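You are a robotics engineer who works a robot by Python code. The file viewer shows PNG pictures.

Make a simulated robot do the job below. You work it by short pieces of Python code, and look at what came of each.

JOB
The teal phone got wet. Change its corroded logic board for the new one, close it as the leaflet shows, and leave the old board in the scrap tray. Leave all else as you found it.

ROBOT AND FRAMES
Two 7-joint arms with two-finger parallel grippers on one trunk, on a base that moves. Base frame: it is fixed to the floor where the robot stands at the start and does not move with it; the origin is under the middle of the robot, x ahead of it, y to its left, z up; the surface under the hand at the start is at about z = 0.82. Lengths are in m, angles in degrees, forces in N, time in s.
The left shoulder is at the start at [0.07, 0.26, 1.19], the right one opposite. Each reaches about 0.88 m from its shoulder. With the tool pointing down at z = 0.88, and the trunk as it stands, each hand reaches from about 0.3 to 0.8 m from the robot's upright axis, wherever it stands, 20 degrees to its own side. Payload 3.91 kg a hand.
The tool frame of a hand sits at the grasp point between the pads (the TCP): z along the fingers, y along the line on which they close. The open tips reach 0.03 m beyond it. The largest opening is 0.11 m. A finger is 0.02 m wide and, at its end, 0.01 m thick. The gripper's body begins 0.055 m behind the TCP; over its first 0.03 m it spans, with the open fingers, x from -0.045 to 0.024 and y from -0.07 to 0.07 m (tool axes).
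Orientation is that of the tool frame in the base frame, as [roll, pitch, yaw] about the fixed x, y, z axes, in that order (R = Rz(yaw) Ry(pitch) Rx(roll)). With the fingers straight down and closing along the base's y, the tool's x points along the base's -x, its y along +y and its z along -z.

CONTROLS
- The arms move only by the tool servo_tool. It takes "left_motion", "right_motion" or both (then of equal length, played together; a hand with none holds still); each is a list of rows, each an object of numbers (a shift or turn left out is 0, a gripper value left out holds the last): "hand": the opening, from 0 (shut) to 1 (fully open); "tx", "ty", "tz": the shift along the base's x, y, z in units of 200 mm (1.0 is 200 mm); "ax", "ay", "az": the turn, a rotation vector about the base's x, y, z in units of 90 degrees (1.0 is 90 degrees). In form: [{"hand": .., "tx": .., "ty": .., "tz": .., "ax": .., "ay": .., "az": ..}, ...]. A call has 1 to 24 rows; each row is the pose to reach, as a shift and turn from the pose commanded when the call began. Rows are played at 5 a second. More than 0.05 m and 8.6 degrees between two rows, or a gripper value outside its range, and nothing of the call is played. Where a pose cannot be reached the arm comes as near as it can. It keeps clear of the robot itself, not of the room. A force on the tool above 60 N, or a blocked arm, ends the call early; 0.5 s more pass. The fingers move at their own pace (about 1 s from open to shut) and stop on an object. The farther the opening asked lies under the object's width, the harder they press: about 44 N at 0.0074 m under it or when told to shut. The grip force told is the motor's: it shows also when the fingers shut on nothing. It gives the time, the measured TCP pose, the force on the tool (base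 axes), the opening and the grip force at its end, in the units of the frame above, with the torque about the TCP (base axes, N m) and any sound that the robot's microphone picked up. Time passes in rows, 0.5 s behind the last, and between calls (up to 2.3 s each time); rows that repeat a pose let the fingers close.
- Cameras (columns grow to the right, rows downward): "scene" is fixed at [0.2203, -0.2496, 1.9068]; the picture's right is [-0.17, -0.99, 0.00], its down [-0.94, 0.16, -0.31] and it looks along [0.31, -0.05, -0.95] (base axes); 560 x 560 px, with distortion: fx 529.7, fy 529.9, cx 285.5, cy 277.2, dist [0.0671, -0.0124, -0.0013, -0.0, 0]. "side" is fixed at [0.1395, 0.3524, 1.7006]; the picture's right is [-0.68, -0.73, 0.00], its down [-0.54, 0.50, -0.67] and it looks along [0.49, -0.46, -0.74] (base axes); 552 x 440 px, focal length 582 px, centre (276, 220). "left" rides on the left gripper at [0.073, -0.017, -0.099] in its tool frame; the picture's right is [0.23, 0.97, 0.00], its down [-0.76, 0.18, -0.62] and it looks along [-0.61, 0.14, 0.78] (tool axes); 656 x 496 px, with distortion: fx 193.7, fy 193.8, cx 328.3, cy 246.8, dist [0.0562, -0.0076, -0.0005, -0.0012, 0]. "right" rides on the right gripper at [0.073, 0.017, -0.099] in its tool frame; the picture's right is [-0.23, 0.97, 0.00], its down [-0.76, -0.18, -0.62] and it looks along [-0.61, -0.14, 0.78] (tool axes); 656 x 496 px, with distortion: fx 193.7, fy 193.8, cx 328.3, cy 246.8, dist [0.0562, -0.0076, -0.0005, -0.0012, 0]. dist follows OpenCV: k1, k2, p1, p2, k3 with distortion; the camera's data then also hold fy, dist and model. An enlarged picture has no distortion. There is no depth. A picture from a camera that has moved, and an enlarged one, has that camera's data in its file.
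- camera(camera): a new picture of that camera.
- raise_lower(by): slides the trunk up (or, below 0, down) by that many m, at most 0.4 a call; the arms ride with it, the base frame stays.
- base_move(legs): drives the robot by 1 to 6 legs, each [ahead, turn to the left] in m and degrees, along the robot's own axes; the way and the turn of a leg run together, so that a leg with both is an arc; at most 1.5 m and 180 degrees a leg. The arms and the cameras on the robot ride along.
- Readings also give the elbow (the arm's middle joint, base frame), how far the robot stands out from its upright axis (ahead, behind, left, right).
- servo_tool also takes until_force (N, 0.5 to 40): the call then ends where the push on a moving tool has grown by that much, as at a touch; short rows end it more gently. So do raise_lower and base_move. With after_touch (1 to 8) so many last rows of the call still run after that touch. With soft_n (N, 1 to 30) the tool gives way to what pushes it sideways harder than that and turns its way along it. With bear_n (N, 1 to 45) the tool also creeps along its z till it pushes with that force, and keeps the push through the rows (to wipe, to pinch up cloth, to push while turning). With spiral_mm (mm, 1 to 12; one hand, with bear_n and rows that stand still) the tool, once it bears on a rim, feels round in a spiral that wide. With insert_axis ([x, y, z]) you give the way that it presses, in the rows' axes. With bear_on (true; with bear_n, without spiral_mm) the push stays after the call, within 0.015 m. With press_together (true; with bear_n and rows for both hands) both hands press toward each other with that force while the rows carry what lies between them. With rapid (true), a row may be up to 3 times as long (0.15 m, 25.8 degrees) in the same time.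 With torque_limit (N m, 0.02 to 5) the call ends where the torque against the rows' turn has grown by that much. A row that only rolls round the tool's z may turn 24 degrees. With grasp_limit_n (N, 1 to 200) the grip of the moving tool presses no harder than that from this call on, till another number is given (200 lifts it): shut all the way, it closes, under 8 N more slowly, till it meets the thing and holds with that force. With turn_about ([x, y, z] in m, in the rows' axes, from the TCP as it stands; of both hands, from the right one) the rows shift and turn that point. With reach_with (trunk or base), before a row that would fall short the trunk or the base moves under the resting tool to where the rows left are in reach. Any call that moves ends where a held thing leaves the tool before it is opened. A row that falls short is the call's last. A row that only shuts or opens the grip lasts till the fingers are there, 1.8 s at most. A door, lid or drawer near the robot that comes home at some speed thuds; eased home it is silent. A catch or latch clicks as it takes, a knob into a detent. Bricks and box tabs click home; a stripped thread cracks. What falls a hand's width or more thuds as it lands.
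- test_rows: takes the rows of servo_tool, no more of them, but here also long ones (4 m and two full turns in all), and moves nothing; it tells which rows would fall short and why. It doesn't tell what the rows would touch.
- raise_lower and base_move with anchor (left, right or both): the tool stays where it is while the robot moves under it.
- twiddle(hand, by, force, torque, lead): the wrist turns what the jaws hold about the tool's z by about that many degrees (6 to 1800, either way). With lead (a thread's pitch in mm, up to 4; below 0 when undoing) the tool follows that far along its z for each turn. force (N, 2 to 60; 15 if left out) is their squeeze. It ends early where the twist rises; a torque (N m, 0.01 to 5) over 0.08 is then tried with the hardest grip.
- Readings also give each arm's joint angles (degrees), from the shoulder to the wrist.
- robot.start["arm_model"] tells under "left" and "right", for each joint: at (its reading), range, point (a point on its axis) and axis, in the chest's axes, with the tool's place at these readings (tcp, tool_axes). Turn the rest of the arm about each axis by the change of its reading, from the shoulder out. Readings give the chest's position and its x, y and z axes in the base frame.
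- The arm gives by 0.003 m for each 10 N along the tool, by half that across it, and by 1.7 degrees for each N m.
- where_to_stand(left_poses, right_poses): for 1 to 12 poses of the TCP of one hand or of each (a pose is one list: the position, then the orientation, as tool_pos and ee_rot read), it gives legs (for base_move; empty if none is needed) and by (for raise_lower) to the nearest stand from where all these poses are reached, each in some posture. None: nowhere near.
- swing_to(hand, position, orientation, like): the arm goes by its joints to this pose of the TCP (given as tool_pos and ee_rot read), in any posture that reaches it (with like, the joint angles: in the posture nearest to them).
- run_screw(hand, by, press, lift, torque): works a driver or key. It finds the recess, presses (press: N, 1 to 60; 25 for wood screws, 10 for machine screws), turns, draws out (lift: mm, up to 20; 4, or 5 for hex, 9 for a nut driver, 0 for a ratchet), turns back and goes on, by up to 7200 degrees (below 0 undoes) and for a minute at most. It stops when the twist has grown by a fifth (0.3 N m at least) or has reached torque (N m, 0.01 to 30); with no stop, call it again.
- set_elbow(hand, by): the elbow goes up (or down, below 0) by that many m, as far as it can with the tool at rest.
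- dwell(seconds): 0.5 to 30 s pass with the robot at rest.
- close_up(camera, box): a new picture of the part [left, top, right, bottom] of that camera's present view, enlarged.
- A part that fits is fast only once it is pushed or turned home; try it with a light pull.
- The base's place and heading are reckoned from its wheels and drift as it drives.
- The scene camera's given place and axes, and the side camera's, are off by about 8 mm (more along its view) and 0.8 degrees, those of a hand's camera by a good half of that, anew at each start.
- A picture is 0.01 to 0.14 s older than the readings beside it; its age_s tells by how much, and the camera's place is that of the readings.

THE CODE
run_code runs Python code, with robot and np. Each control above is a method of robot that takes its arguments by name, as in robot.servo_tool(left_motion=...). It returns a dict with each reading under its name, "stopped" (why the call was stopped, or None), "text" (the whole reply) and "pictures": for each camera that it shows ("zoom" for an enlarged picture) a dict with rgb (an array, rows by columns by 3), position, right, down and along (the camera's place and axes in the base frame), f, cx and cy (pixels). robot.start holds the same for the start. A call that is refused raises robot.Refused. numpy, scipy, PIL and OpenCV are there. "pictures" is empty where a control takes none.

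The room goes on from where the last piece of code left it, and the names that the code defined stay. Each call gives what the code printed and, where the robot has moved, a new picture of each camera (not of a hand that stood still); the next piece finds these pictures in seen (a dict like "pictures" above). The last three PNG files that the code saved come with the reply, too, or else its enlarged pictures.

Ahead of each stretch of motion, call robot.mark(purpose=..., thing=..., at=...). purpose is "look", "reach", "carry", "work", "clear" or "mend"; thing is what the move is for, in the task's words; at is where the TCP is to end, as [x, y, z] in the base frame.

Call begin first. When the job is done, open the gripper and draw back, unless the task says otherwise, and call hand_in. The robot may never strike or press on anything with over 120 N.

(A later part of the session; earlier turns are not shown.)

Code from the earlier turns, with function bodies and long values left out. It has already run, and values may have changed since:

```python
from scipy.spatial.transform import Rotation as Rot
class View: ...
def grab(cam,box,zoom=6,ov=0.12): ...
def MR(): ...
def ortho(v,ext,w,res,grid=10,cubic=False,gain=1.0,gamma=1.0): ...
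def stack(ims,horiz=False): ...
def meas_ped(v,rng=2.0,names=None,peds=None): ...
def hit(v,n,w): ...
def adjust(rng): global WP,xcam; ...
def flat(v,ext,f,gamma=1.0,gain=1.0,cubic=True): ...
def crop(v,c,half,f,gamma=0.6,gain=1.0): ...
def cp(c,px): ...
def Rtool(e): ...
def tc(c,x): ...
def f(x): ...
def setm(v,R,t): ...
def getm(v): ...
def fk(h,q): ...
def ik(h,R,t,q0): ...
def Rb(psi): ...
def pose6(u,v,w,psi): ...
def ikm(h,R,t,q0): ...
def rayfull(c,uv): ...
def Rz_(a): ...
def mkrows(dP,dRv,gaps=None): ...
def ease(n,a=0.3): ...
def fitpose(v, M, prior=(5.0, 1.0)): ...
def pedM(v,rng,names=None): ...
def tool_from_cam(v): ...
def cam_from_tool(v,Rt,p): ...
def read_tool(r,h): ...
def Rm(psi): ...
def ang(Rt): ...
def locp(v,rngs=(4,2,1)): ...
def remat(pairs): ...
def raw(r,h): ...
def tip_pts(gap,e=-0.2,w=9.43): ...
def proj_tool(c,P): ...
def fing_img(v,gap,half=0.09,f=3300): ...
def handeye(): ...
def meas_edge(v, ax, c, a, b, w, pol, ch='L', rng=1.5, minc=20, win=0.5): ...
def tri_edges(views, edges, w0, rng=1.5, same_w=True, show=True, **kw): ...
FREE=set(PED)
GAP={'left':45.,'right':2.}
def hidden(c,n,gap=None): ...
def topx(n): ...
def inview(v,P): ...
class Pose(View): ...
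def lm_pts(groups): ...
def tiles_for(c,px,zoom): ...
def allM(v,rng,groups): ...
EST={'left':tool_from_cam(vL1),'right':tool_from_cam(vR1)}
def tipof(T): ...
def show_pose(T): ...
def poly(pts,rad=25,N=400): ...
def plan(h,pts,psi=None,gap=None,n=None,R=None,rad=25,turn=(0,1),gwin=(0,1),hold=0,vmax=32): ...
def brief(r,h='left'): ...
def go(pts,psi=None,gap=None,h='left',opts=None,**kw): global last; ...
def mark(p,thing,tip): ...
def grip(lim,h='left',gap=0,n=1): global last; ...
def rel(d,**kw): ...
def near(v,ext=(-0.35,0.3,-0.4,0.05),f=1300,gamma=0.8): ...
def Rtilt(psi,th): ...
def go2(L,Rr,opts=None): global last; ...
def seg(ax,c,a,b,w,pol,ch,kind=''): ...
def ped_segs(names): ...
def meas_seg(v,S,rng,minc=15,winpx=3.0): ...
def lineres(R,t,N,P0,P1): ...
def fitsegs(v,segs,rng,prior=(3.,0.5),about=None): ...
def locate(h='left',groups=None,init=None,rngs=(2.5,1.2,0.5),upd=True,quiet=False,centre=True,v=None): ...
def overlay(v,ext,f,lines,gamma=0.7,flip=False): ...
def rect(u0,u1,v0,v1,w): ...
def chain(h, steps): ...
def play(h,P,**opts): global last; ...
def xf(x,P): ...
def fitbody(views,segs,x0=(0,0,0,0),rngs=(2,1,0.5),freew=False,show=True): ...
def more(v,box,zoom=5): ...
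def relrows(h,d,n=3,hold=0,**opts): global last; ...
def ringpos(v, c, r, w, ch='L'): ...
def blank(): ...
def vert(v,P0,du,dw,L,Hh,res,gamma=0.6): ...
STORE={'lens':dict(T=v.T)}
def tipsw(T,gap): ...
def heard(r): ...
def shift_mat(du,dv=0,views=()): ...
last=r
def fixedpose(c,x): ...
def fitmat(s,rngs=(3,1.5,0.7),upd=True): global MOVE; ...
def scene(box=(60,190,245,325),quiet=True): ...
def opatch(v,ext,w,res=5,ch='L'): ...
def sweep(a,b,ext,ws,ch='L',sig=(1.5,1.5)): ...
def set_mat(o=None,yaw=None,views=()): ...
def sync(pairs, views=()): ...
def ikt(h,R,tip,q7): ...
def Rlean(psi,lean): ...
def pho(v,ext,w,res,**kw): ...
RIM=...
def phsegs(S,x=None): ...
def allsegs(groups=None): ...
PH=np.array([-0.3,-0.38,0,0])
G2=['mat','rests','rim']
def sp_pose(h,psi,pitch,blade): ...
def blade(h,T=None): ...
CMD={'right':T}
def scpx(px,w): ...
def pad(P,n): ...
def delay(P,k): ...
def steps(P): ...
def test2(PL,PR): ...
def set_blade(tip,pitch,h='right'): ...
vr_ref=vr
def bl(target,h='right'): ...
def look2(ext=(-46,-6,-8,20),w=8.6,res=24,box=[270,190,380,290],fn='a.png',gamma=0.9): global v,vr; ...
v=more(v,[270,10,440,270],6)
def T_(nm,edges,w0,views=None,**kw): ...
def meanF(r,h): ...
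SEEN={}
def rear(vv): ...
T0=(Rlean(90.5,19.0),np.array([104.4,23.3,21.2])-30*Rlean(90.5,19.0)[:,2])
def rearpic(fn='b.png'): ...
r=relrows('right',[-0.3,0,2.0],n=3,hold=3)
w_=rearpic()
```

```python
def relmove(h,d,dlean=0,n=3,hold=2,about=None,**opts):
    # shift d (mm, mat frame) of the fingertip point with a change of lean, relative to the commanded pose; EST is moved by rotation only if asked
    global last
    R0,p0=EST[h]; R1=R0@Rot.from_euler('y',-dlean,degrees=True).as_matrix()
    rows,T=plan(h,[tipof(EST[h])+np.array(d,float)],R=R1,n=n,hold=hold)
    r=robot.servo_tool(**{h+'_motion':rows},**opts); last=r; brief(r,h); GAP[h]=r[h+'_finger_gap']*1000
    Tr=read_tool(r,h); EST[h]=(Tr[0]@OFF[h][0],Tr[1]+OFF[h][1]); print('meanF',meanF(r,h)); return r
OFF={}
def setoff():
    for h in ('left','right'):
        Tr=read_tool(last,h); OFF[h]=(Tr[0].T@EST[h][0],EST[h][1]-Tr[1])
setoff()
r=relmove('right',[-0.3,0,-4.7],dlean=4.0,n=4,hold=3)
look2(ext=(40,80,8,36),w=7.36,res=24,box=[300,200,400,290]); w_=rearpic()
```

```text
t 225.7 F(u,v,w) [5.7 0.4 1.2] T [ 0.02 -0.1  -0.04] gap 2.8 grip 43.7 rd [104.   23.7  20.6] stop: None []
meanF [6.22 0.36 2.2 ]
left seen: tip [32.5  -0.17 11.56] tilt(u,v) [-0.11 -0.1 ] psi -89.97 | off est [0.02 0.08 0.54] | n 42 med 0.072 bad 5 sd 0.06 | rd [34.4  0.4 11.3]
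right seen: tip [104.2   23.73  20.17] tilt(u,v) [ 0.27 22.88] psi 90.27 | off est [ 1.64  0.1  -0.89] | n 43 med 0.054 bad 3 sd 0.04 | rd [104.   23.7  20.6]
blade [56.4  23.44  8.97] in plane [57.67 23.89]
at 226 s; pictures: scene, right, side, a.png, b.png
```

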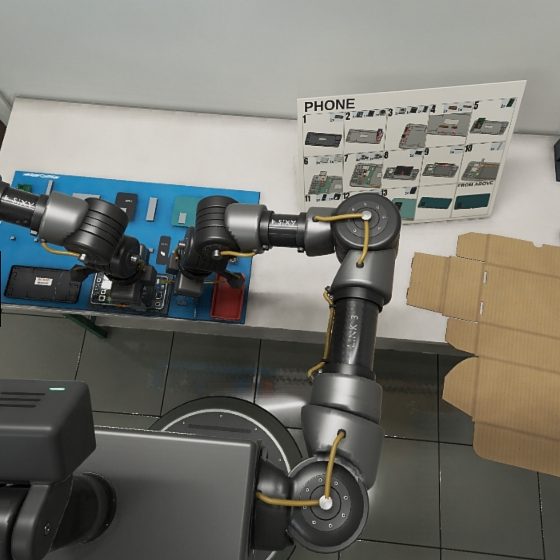

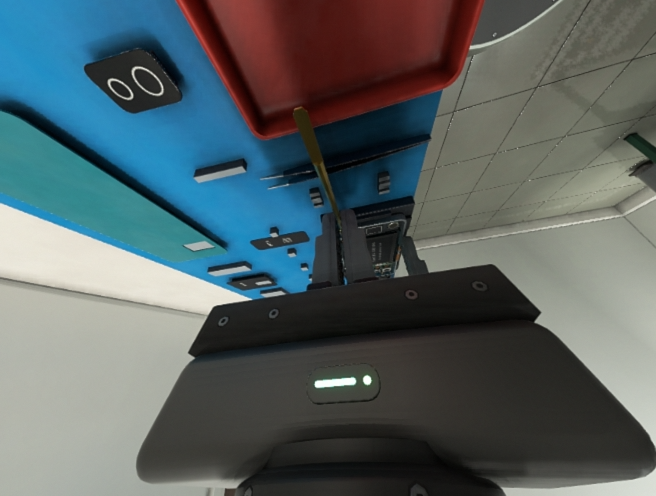

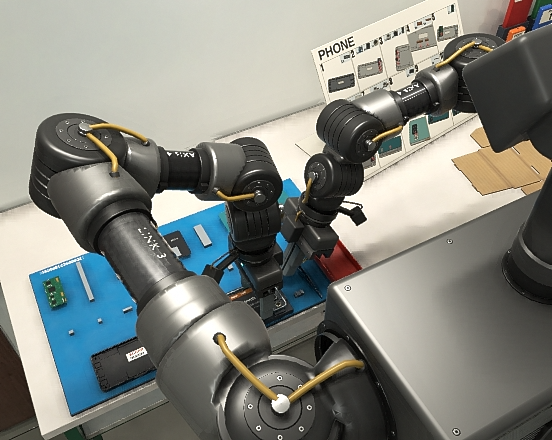

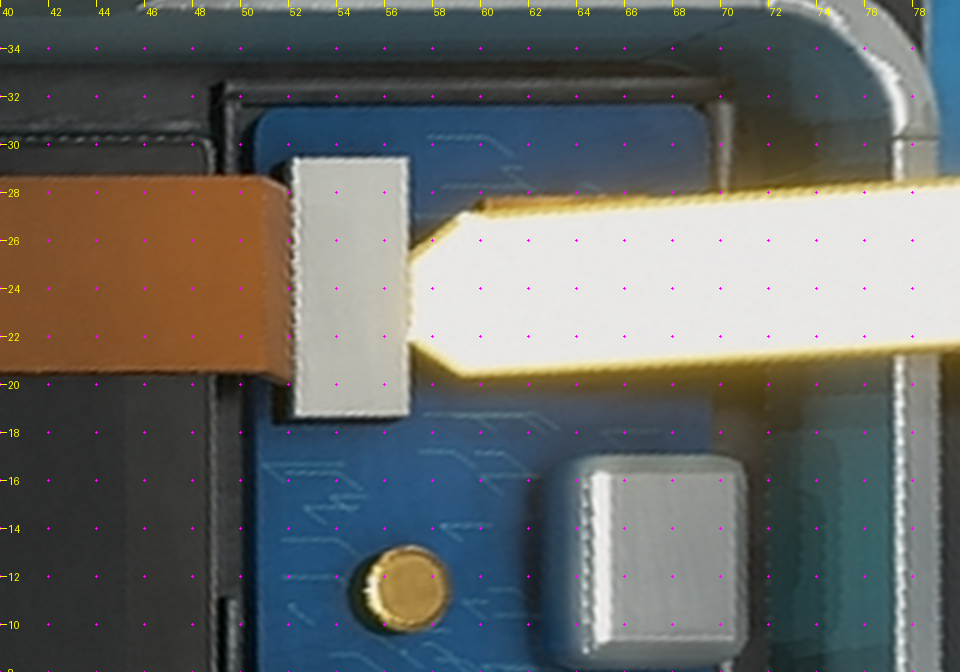

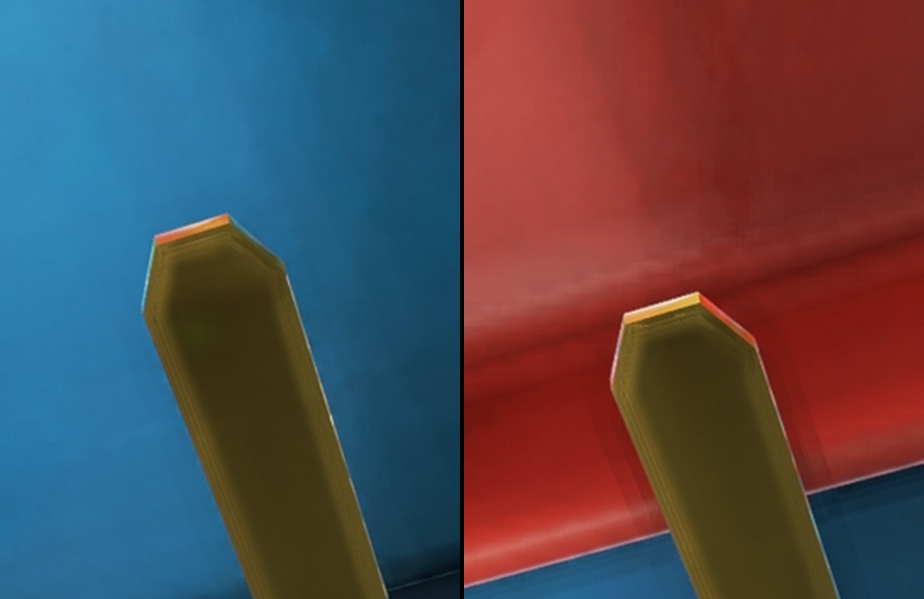

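```python
setoff()
r=relmove('right',[-0.6,0,-2.0],dlean=2.0,n=4,hold=3)
look2(ext=(40,80,8,36),w=7.36,res=24,box=[300,200,400,290]); w_=rearpic()
```

```text
t 227.3 F(u,v,w) [0.7 1.1 0.5] T [ 0.02  0.04 -0.01] gap 2.8 grip 43.5 rd [100.9  24.7  17.7] stop: None []
meanF [ 3.82 -0.4   1.8 ]
left seen: tip [32.8  -0.4  11.05] tilt(u,v) [ 0.04 -0.05] psi -90.06 | off est [ 0.3  -0.23 -0.51] | n 42 med 0.048 bad 7 sd 0.08 | rd [34.7  0.1 11.3]
right seen: tip [99.92 24.09 17.85] tilt(u,v) [ 0.21 25.73] psi 90.48 | off est [-1.2  -0.63  0.58] | n 45 med 0.065 bad 3 sd 0.04 | rd [100.9  24.7  17.7]
blade [51.62 23.64  9.05] in plane [52.88 24.13]
at 227 s; pictures: scene, right, side, a.png, b.png
```

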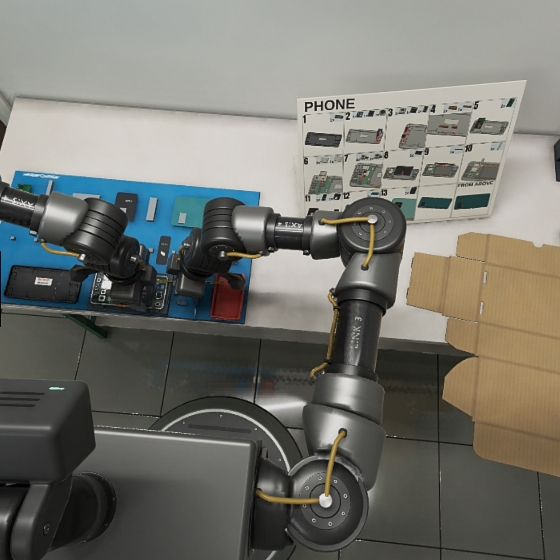

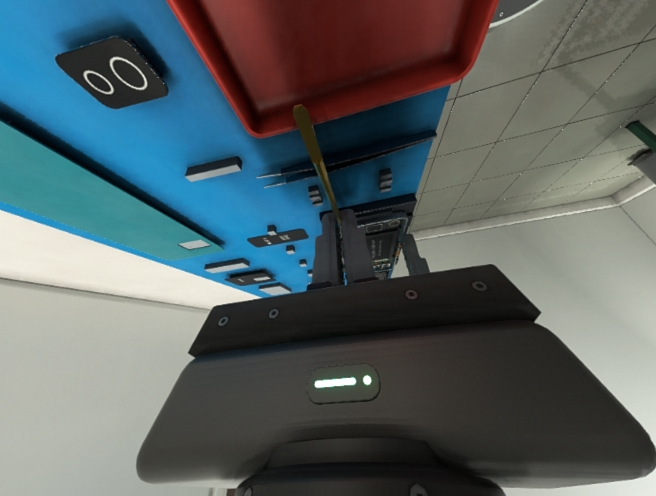

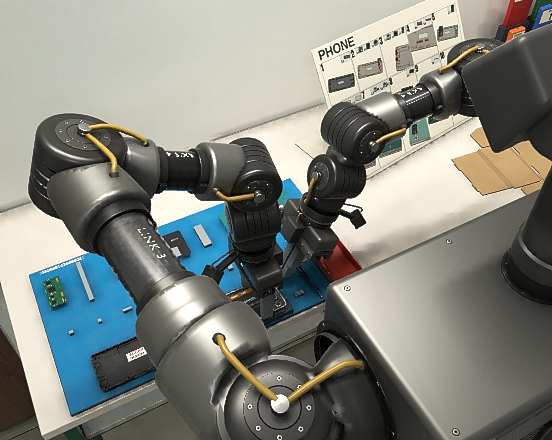

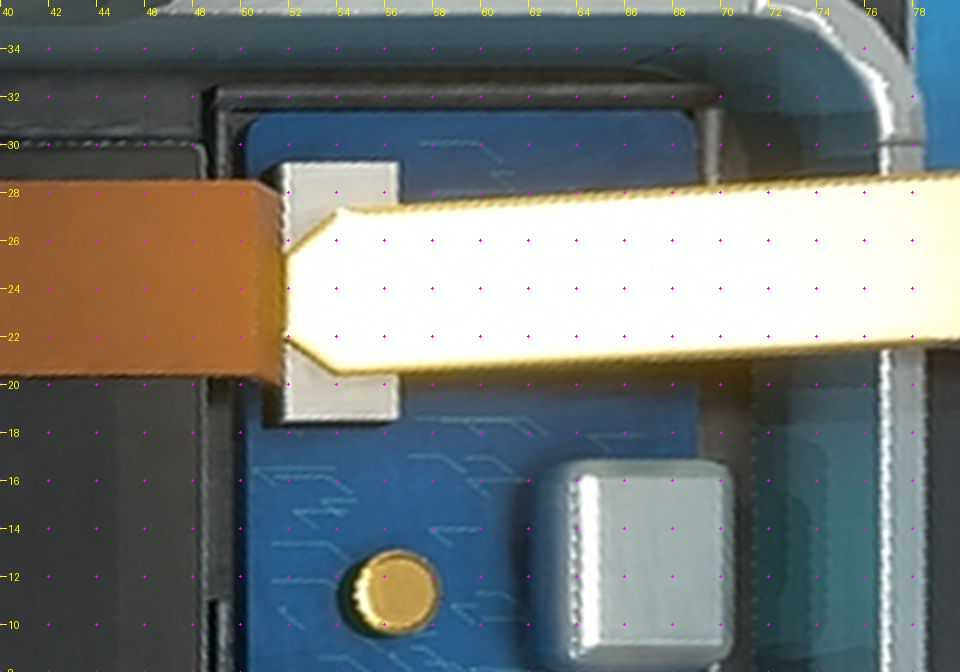

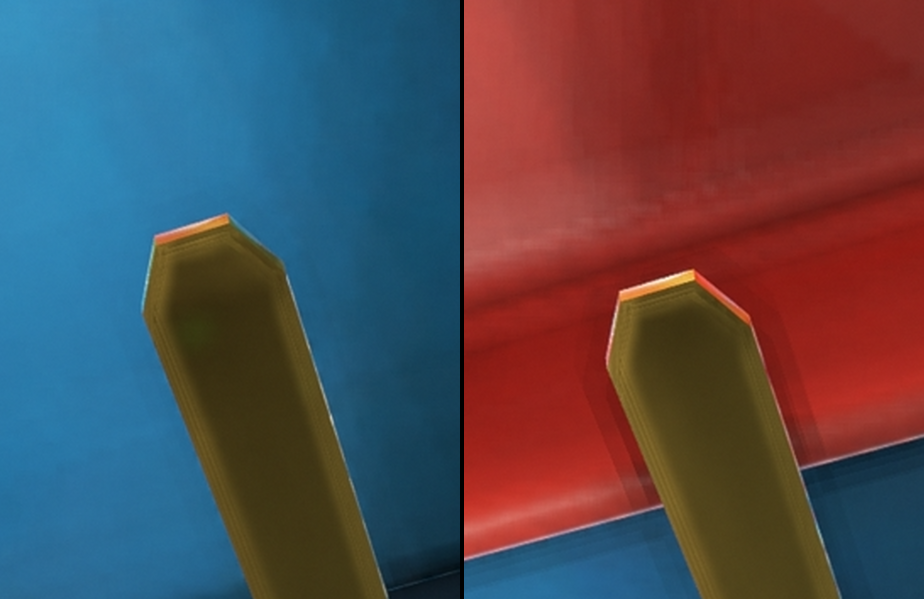

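```python
x=fitbody([v],RIM,PH+[-0.9,0,0,0]); PH[:]=x
v=locate('left',['label','mat','rim']); vr=locate('right',G2)
set_blade([51.65,23.7,7.7],11.8); vr_ref=w_
R,tp=sp_pose('right',90,17.2,[58.3,23.7,8.4])
mark('mend','flex cable, with the pry tool',tp+[-1.6,0,-2])
P=chain('right',[dict(pts=[tp],R=R,n=4),dict(pts=[tp+[0,0,-2.4]],n=2,hold=2)])
r=play('right',P); print(meanF(r,'right'))
look2(ext=(40,80,8,36),w=7.36,res=24,box=[300,200,400,290])
```

```text
body [-0.59 -0.28  0.17  0.  ] sd [0.04 0.03 0.04 0.  ] n 21 res [(0, 16, 0.22), (0, 17, 0.18), (0, 19, 0.16), (0, 28, 0.24), (0, 31, -0.17)]
left seen: tip [32.91 -0.35 10.93] tilt(u,v) [ 0.07 -0.  ] psi -90.01 | off est [ 0.11  0.06 -0.12] | n 44 med 0.033 bad 1 sd 0.03 | rd [34.7  0.1 11.3]
right seen: tip [99.93 24.1  17.84] tilt(u,v) [ 0.21 25.74] psi 90.49 | off est [ 0.01  0.01 -0.01] | n 44 med 0.065 bad 3 sd 0.04 | rd [100.9  24.7  17.7]
{'B': array([-39.0866,   0.2183,  60.0991]), 'AX': array([-0.793 ,  0.    ,  0.6092])}
t 228.9 F(u,v,w) [-0.1  0.3 -0.2] T [-0.01 -0.01 -0.01] gap 2.8 grip 43.6 rd [106.6  23.4  22.4] stop: None []
[ 0.09  0.06 -0.34]
left seen: tip [32.92 -0.38 10.93] tilt(u,v) [ 0.06 -0.04] psi -90.06 | off est [ 0.   -0.04  0.  ] | n 44 med 0.026 bad 1 sd 0.03 | rd [34.7  0.  11.3]
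right seen: tip [105.51  23.39  21.73] tilt(u,v) [-0.08 20.08] psi 89.87 | off est [ 0.1  -0.53  1.09] | n 41 med 0.062 bad 4 sd 0.04 | rd [106.6  23.4  22.4]
blade [58.46 23.21  6.88] in plane [58.08 23.08]
at 229 s; pictures: scene, right, side, a.png
```

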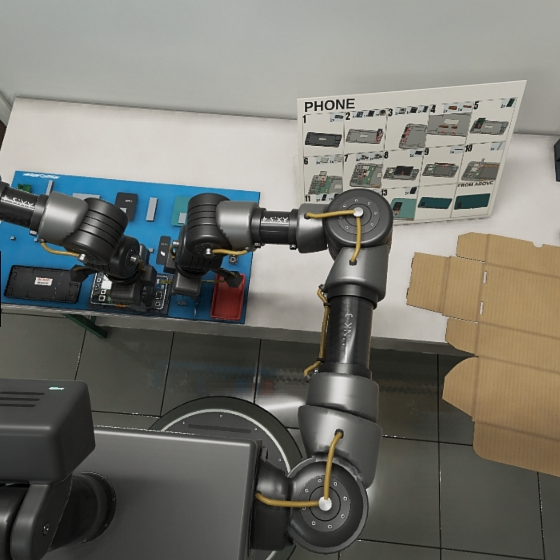

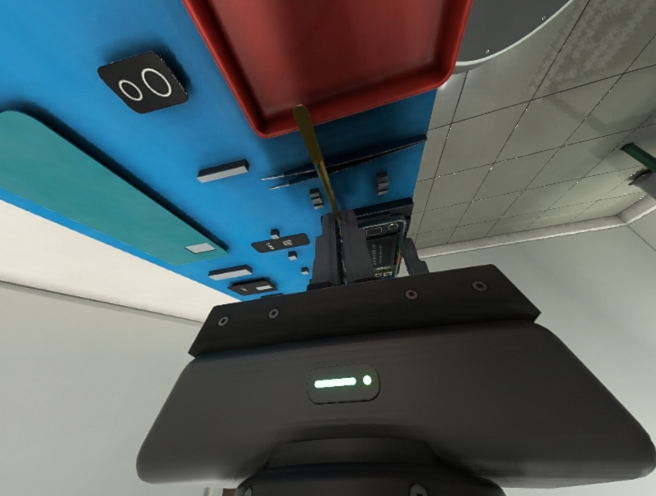

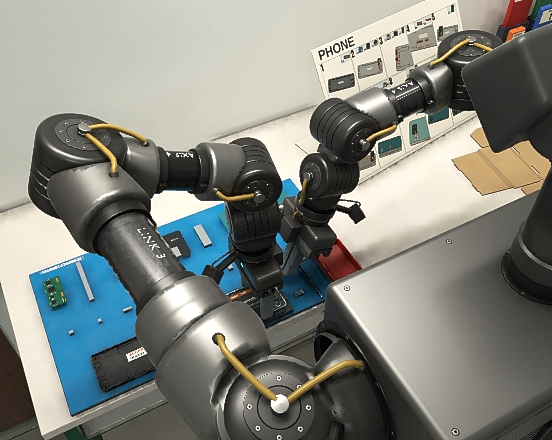

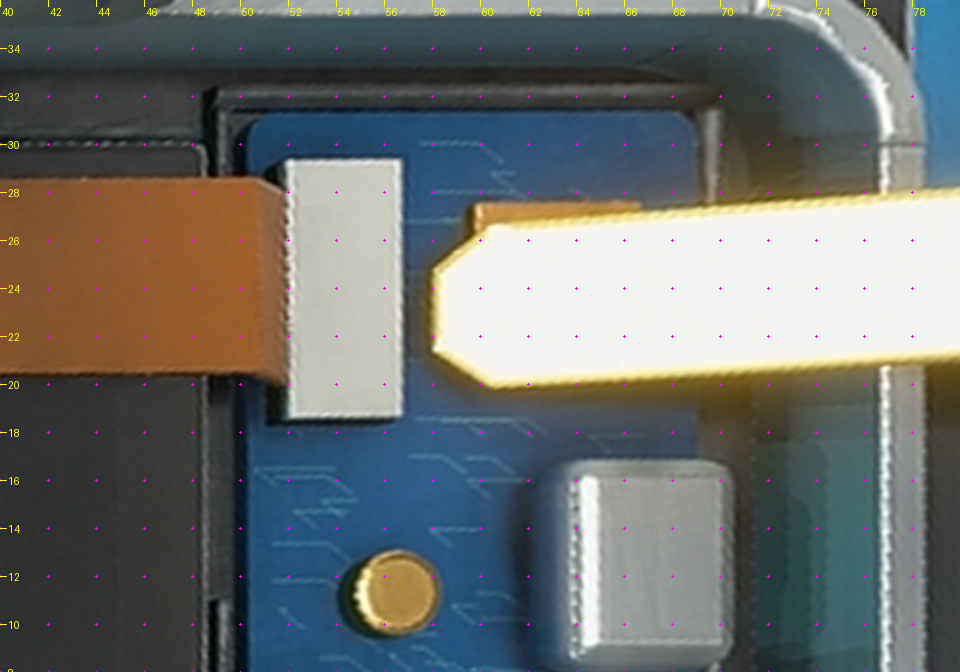

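```python
setoff(); tr=tipof(EST['right'])
P=chain('right',[dict(pts=[tr+[-1.5,0.5,-0.75]],n=2),dict(pts=[tr+[-7.8,0.5,-1.6]],n=3,hold=3)])
r=play('right',P); print(meanF(r,'right'))
def est_from_reading(h):
    Tr=read_tool(last,h); EST[h]=(Tr[0]@OFF[h][0],Tr[1]+OFF[h][1])
est_from_reading('right')
look2(ext=(40,80,8,36),w=7.36,res=24,box=[300,200,400,290]); w_=rearpic()
```

```text
t 230.6 F(u,v,w) [12.7  0.5  6.6] T [ 0.04 -0.14 -0.02] gap 2.8 grip 44.1 rd [104.7  24.9  22.1] stop: None []
[11.77  0.11  6.75]
left seen: tip [33.04 -0.43 10.95] tilt(u,v) [0.04 0.2 ] psi -90.03 | off est [ 0.12 -0.05  0.02] | n 44 med 0.041 bad 1 sd 0.05 | rd [34.8 -0.1 11.3]
right seen: tip [103.52  24.53  21.15] tilt(u,v) [ 0.03 19.56] psi 89.78 | off est [-0.11 -0.36 -0.28] | n 43 med 0.061 bad 4 sd 0.04 | rd [104.7  24.9  22.1]
blade [56.61 24.47  5.87] in plane [55.48 24.04]
at 231 s; pictures: scene, side, a.png, b.png
```

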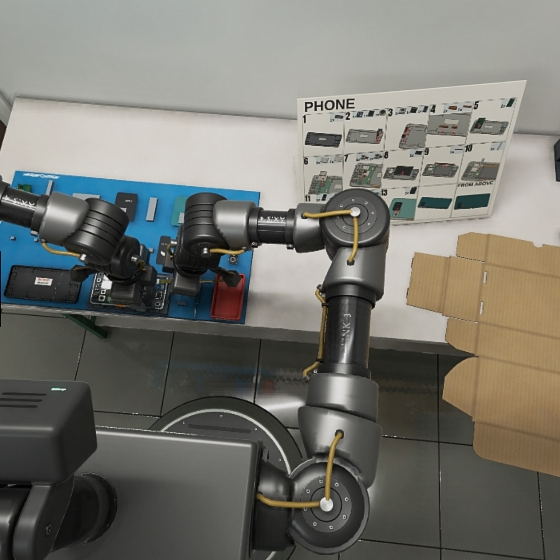

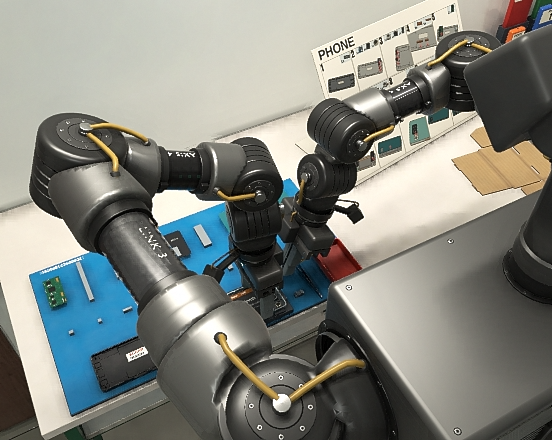

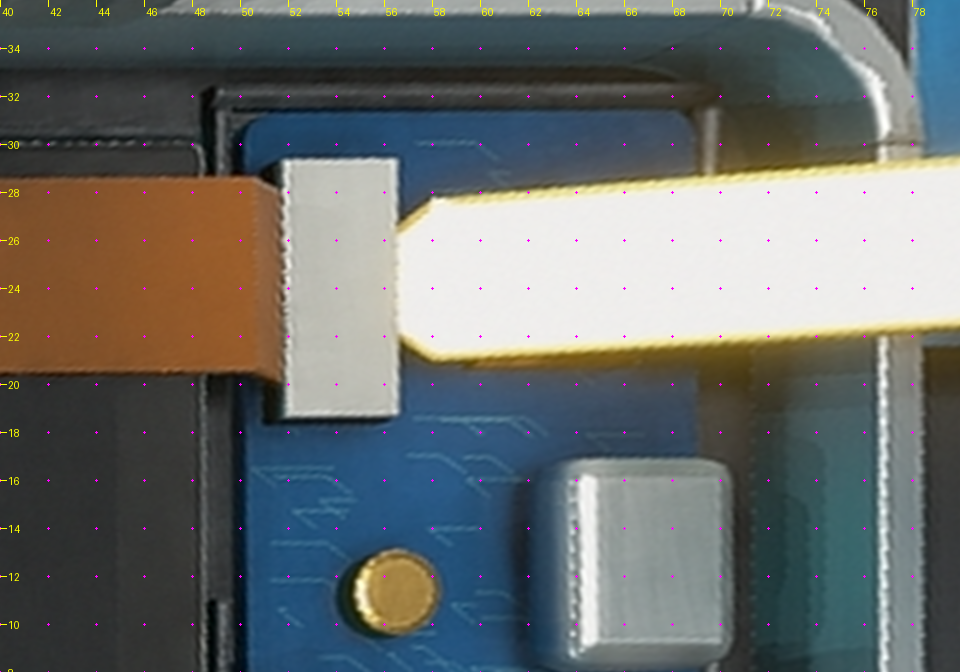

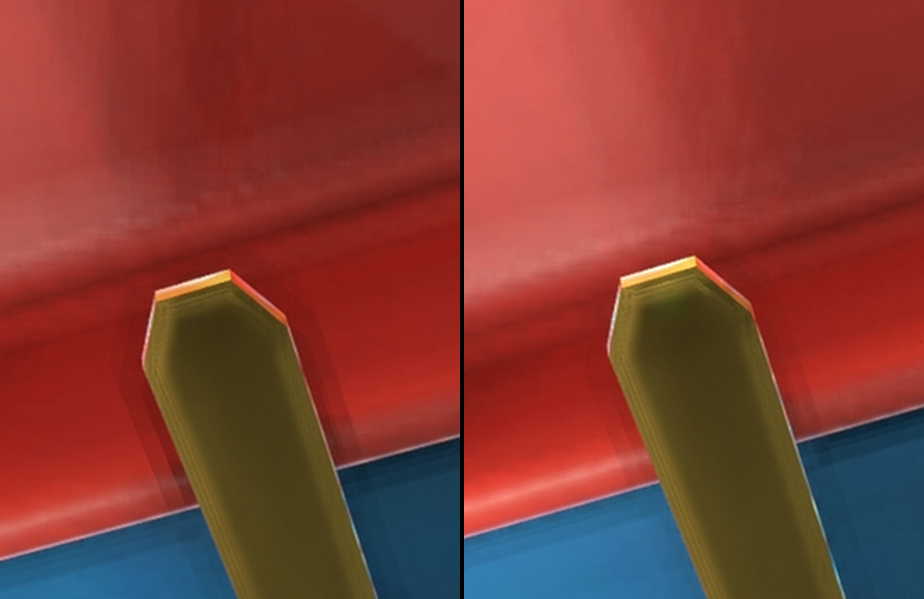

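```python
setoff()
r=relmove('right',[0,0,-0.9],dlean=1.8,n=4,hold=2)
look2(ext=(36,80,8,36),w=7.36,res=22,box=[300,200,400,290]); w_=rearpic()
```

```text
t 231.9 F(u,v,w) [ 2.7 -0.1  0.4] T [-0.02  0.01  0.03] gap 2.8 grip 44.9 rd [98.3 24.8 18.4] stop: None ['heard: pop']
meanF [ 2.62 -0.39  1.18]
left seen: tip [33.07 -0.47 10.94] tilt(u,v) [ 0.06 -0.  ] psi -90.03 | off est [ 0.03 -0.03 -0.01] | n 43 med 0.033 bad 1 sd 0.04 | rd [34.8 -0.1 11.3]
right seen: tip [98.27 23.8  18.79] tilt(u,v) [-0.1  21.58] psi 89.67 | off est [ 1.16 -0.63  1.26] | n 42 med 0.055 bad 4 sd 0.04 | rd [98.3 24.8 18.4]
blade [50.85 23.73  5.18] in plane [49.28 23.12]
at 232 s; pictures: scene, right, side, a.png, b.png
```

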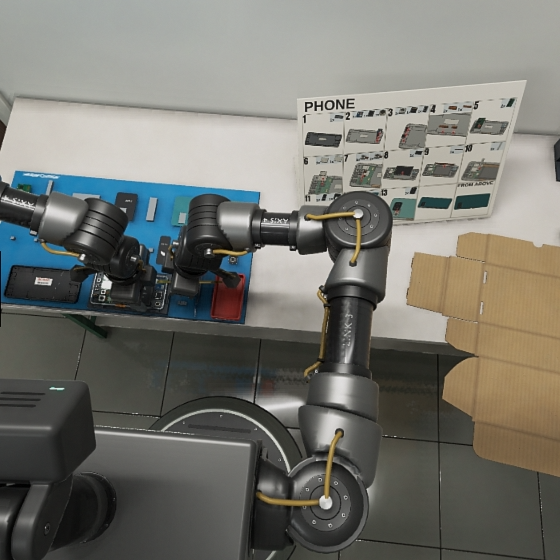

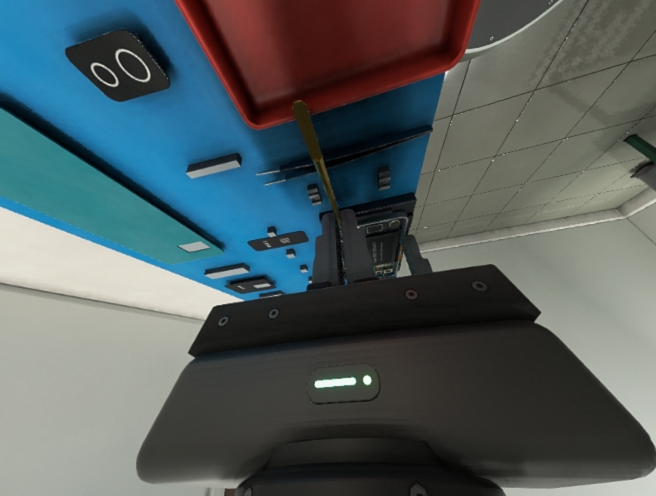

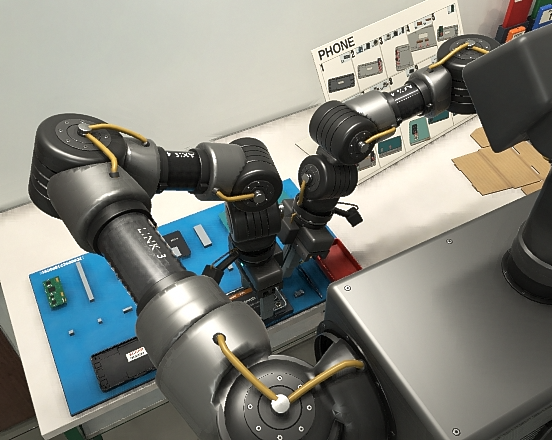

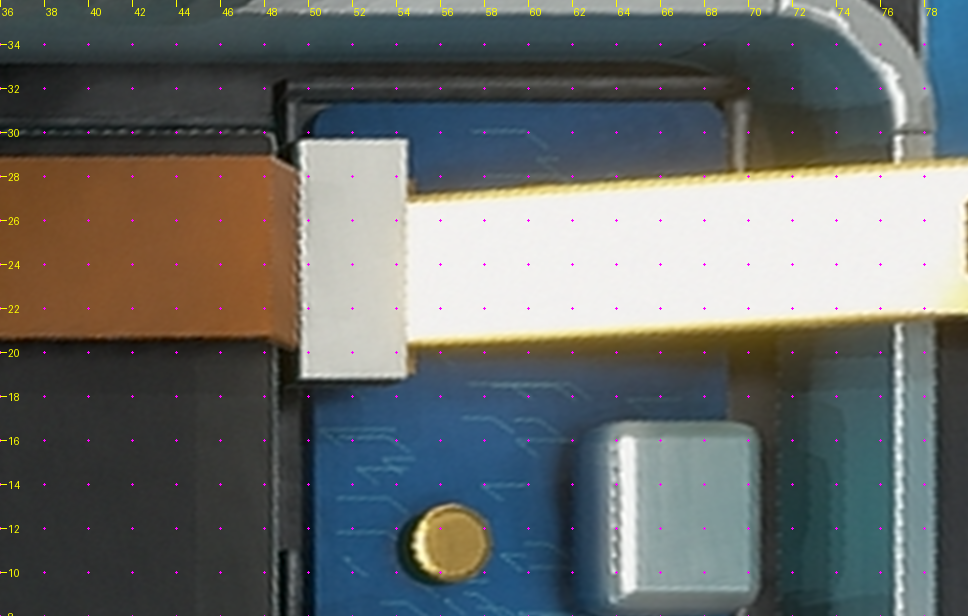

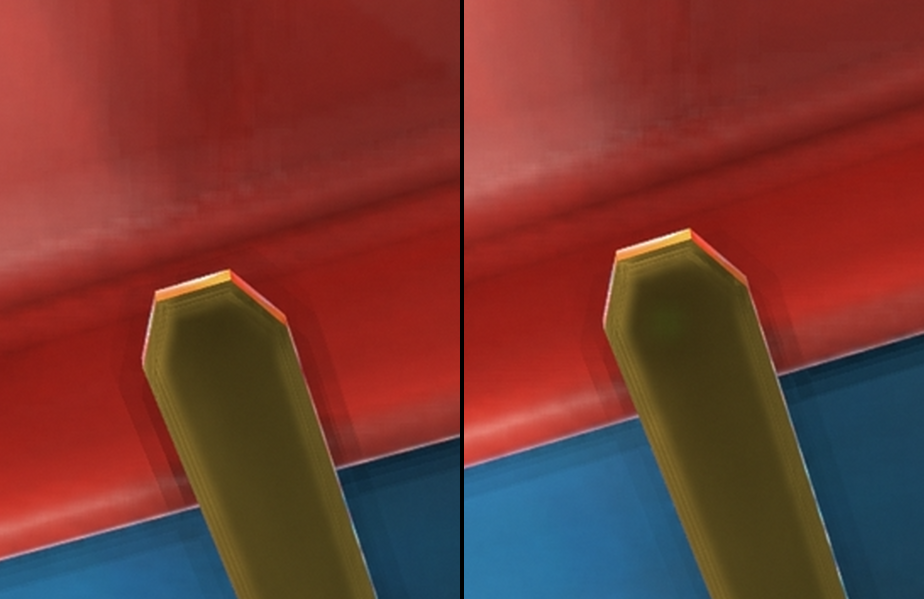

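```python
set_blade([50.6,23.7,6.35],14.6); vr_ref=w_
tr=tipof(EST['right'])
PR=plan('right',[tr+[1.0,0,2],tr+[0.5,0,10.5]],n=6,rad=1,hold=1)
EST['left']=(EST['left'][0],EST['left'][1]+[0,0,-3.0])   # commanded pose lies 3 mm lower
t=tipof(EST['left'])
dst=np.array([7,24.2,12.6])
PL=plan('left',[t+[0,0,14],[7,24.2,23],dst],psi=-90,gap=16,n=10,rad=7,gwin=(0.2,0.65),hold=2)
test2(PL,PR)
mark('reach','flex cable',dst)
r=go2(PL,PR)
look2(ext=(-50,65,5,40),w=13,res=9,box=[280,130,400,290])
```

```text
{'B': array([-39.7469,   0.2526,  59.1037]), 'AX': array([-0.8071,  0.    ,  0.5904])}
(12, np.float64(7.9), np.float64(0.01)) (7, np.float64(2.5), np.float64(0.0)) every row is in reach
t 234.8 F(u,v,w) [ 0.2 -0.3  0.5] T [-0.01  0.02  0.03] gap 33.4 grip 0.1 rd [ 6.7 24.3 13. ] stop: None []
t 234.8 F(u,v,w) [ 0.  -0.4 -0.1] T [-0.01 -0.01 -0.03] gap 2.8 grip 44.6 rd [99.4 24.1 27.7] stop: None []
left seen: tip [ 7.03 24.17 11.88] tilt(u,v) [-0.15 -0.11] psi -90.06 | off est [ 0.03 -0.03 -0.72] | n 40 med 0.076 bad 6 sd 0.08 | rd [ 6.7 24.3 13. ]
right seen: tip [98.24 24.29 28.29] tilt(u,v) [-0.12 21.56] psi 89.63 | off est [-0.52  0.5  -1.  ] | n 48 med 0.045 bad 4 sd 0.03 | rd [99.4 24.1 27.7]
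blade [50.58 24.22 15.83] in plane [53.39 24.51]
at 236 s; pictures: scene, right, left, side, a.png
```

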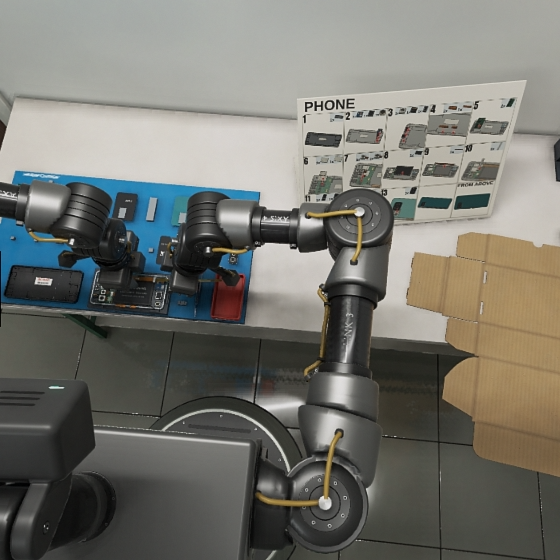

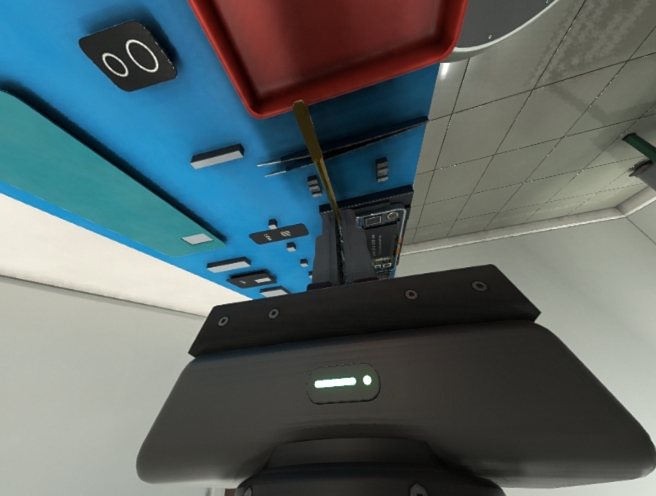

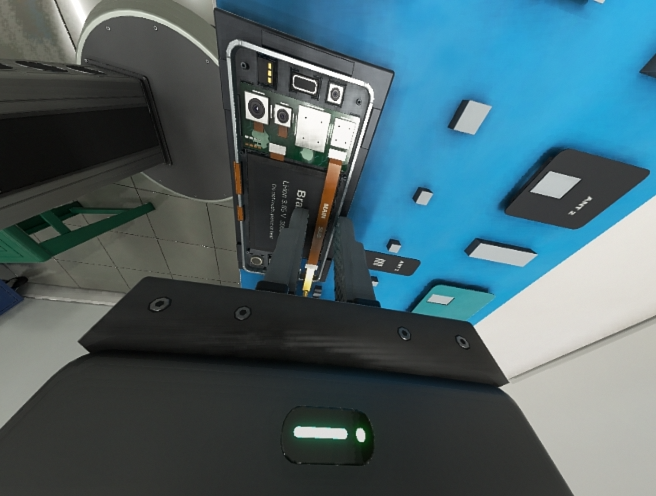

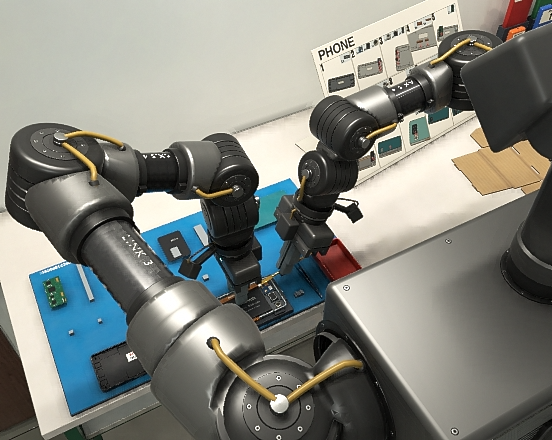

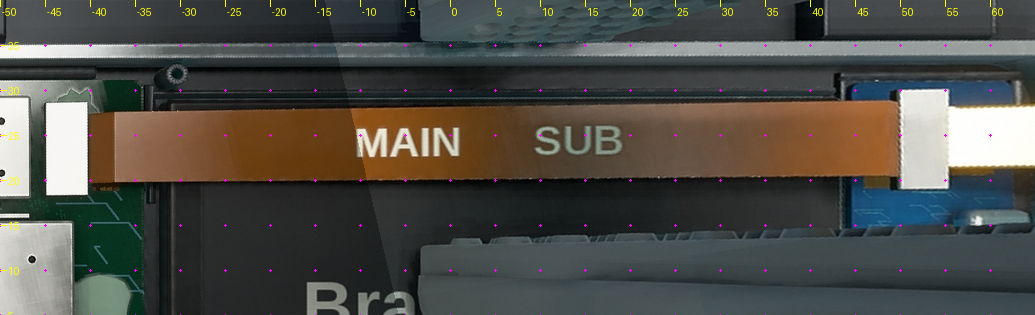

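```python
r=grip(10,'left',gap=0,n=2)
look2(ext=(-50,65,5,40),w=14,res=9,box=[280,130,400,290])
```

```text
t 237.0 F(u,v,w) [0.  0.3 0.5] T [ 0.02 -0.02 -0.03] gap 6.9 grip 22.4 rd [ 6.6 24.3 12.9] stop: None []
left seen: tip [ 6.9  24.3  12.58] tilt(u,v) [-0.34 -0.11] psi -90.07 | off est [-0.13  0.13  0.7 ] | n 48 med 0.041 bad 2 sd 0.03 | rd [ 6.6 24.3 12.9]
right seen: tip [98.26 24.3  28.26] tilt(u,v) [-0.12 21.56] psi 89.62 | off est [ 0.02  0.   -0.03] | n 48 med 0.050 bad 4 sd 0.03 | rd [99.4 24.2 27.6]
blade [50.6  24.22 15.8 ] in plane [52.38 24.4 ]
at 237 s; pictures: scene, left, side, a.png
```

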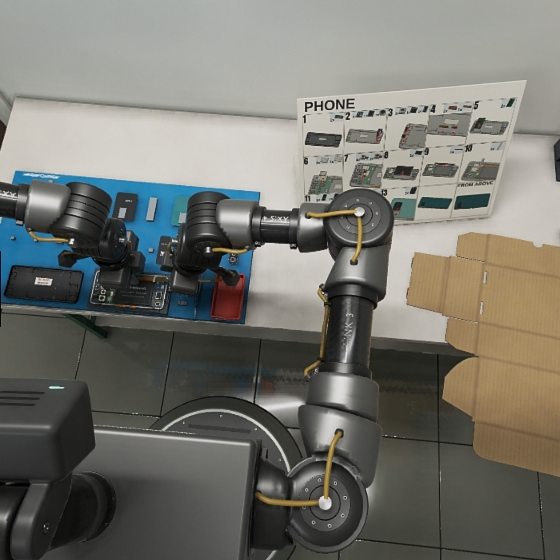

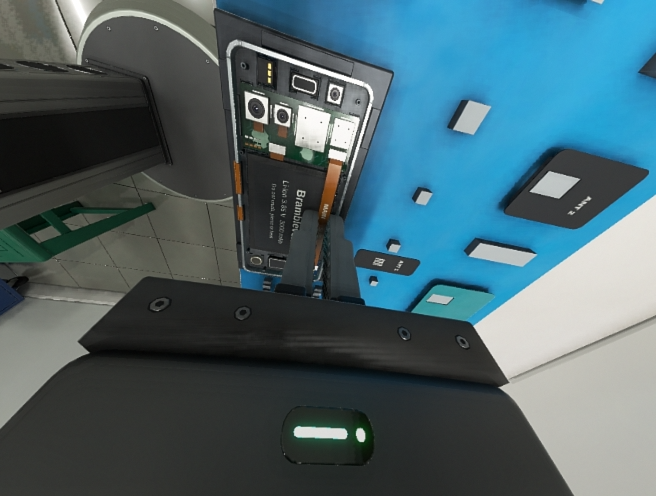

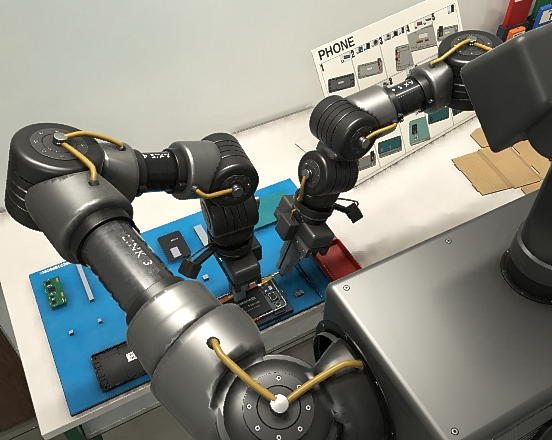

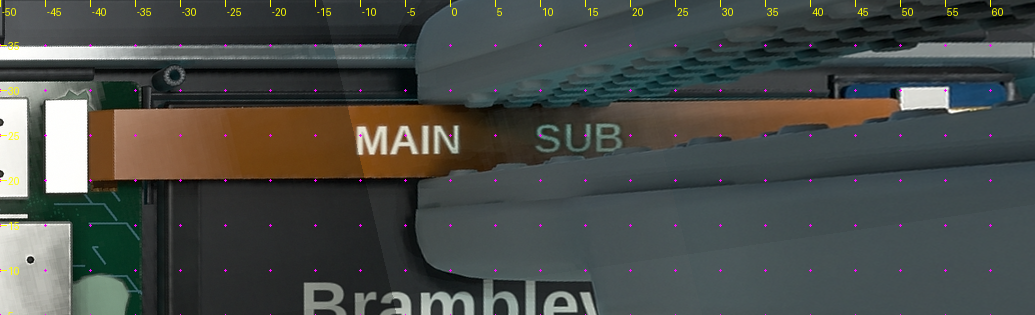

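```python
t=tipof(EST['left'])
dst=np.array([-198,96.0,0.8])
PL=plan('left',[t+[-2,0,18],[dst[0],dst[1],30],dst],R=Rlean(-90,-6.3),n=16,rad=16,turn=(0.1,0.8),hold=1)
R,tp=sp_pose('right',90,9.5,[50.0,12,10.0])
PR=delay(plan('right',[tp],R=R,n=7,hold=1),5)
test2(PL,PR)
mark('carry','flex cable',dst)
r=go2(PL,PR)
FREE.discard('b'); FREE.discard('vol')
v=locate('left',['label','mat']); v=more(v,[280,100,380,280],6)
ortho(v,(-260,-140,80,112),2.5,9,cubic=True,gamma=0.8,grid=5).save('a.png')
vr=locate('right',G2); print(blade('right'))
s=scene(); s3=s; ortho(s,(-66,80,-36,36),8.9,7,grid=10,cubic=True,gamma=0.7).save('b.png')
```

```text
(17, np.float64(22.1), np.float64(0.82)) (13, np.float64(3.4), np.float64(1.05)) every row is in reach
t 240.5 F(u,v,w) [ 0.2 -0.7 -0.2] T [-0.01  0.01  0.03] gap 6.9 grip 23.0 rd [-196.8   97.2    2.3] stop: None []
t 240.5 F(u,v,w) [-0.3  0.2 -0.7] T [ 0.02 -0.    0.02] gap 2.8 grip 44.1 rd [99.1 12.8 18.7] stop: None []
left seen: tip [-197.4    96.64    1.45] tilt(u,v) [0.32 6.2 ] psi -90.13 | off est [0.6  0.64 0.65] | n 19 med 0.038 bad 1 sd 0.07 | rd [-196.8   97.2    2.3]
right seen: tip [98.63 12.58 18.41] tilt(u,v) [-0.09 26.95] psi 90.13 | off est [0.05 0.32 0.26] | n 52 med 0.043 bad 3 sd 0.04 | rd [99.1 12.8 18.7]
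[50.0105 12.2022 10.4899]
at 241 s; pictures: scene, right, left, side, a.png, b.png
```

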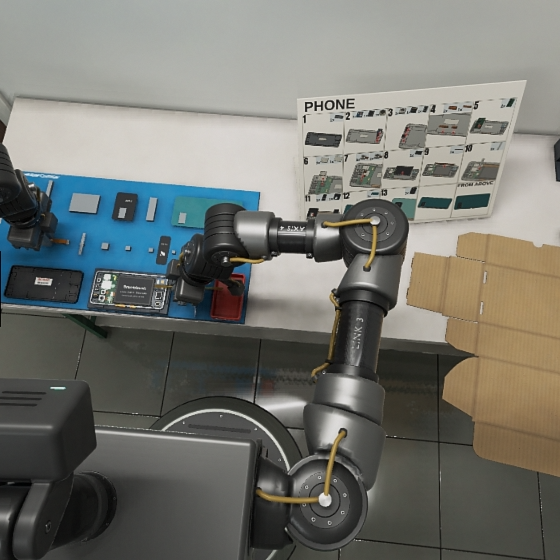

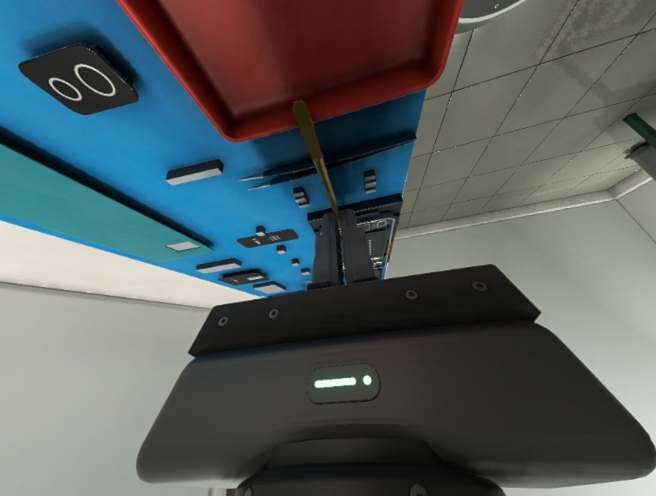

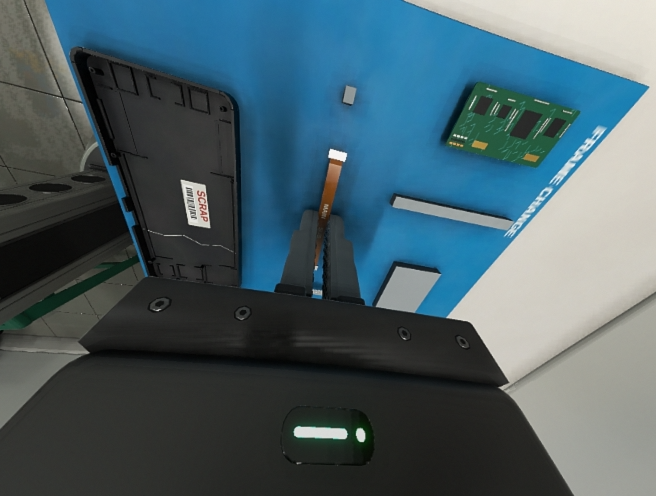

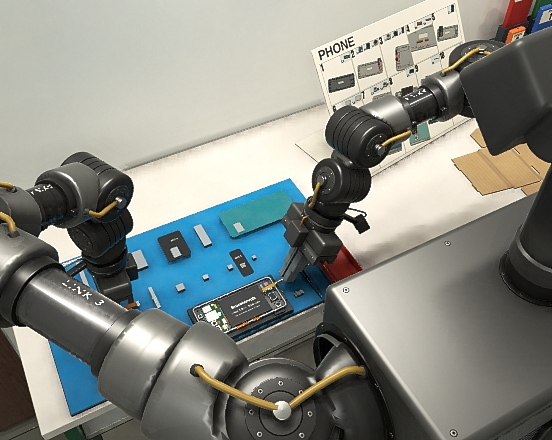

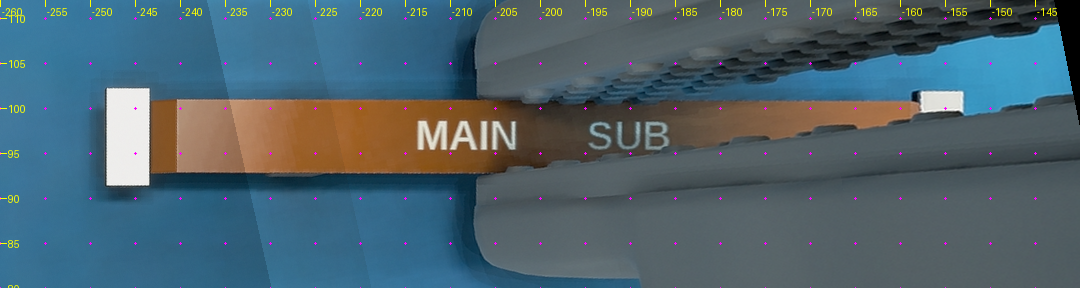

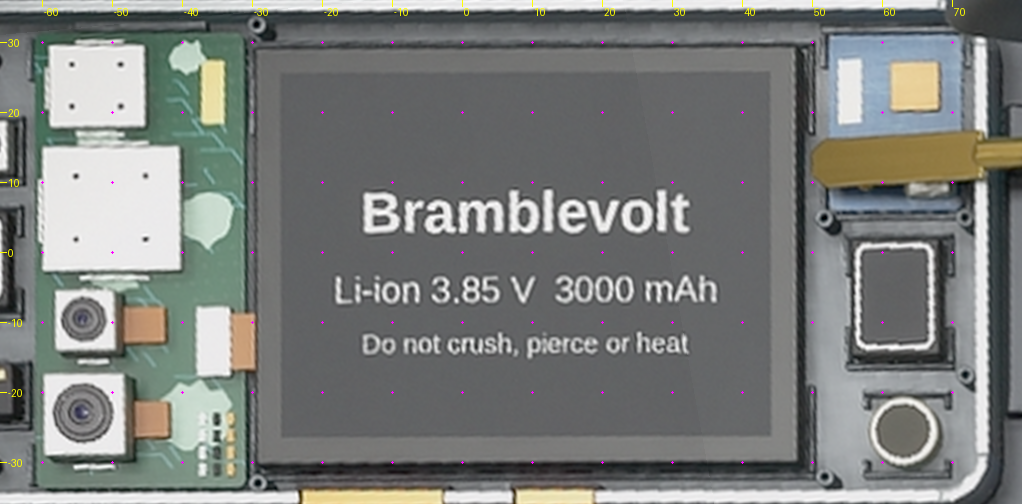

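```python
vN=more(v,[435,70,590,175],6)
rows,T=plan('left',[[-197.5,95.9,-1.5]],n=3,hold=1)
rows+=[dict(rows[-1],hand=16/110)]*2
r=play('left',(rows,T))
v=locate('left',['label','mat']); v=more(v,[280,100,380,280],6)
ortho(v,(-260,-140,80,112),0.3,9,cubic=True,gamma=0.8,grid=5).save('a.png')
ortho(vN,(-300,-258,156,230),1.0,12,cubic=True,gamma=0.8,grid=5).save('b.png')
STORE['flex']=EST['left']
```

```text
t 242.0 F(u,v,w) [ 0.6 -1.  -0.3] T [ 0.02  0.04 -0.01] gap 16.3 grip 0.1 rd [-196.5   96.4   -1.1] stop: None []
left seen: tip [-197.7    95.83   -2.85] tilt(u,v) [0.32 6.21] psi -90.12 | off est [-0.2  -0.07 -1.35] | n 18 med 0.042 bad 1 sd 0.07 | rd [-196.5   96.4   -1.1]
at 242 s; pictures: scene, left, side, a.png, b.png
```

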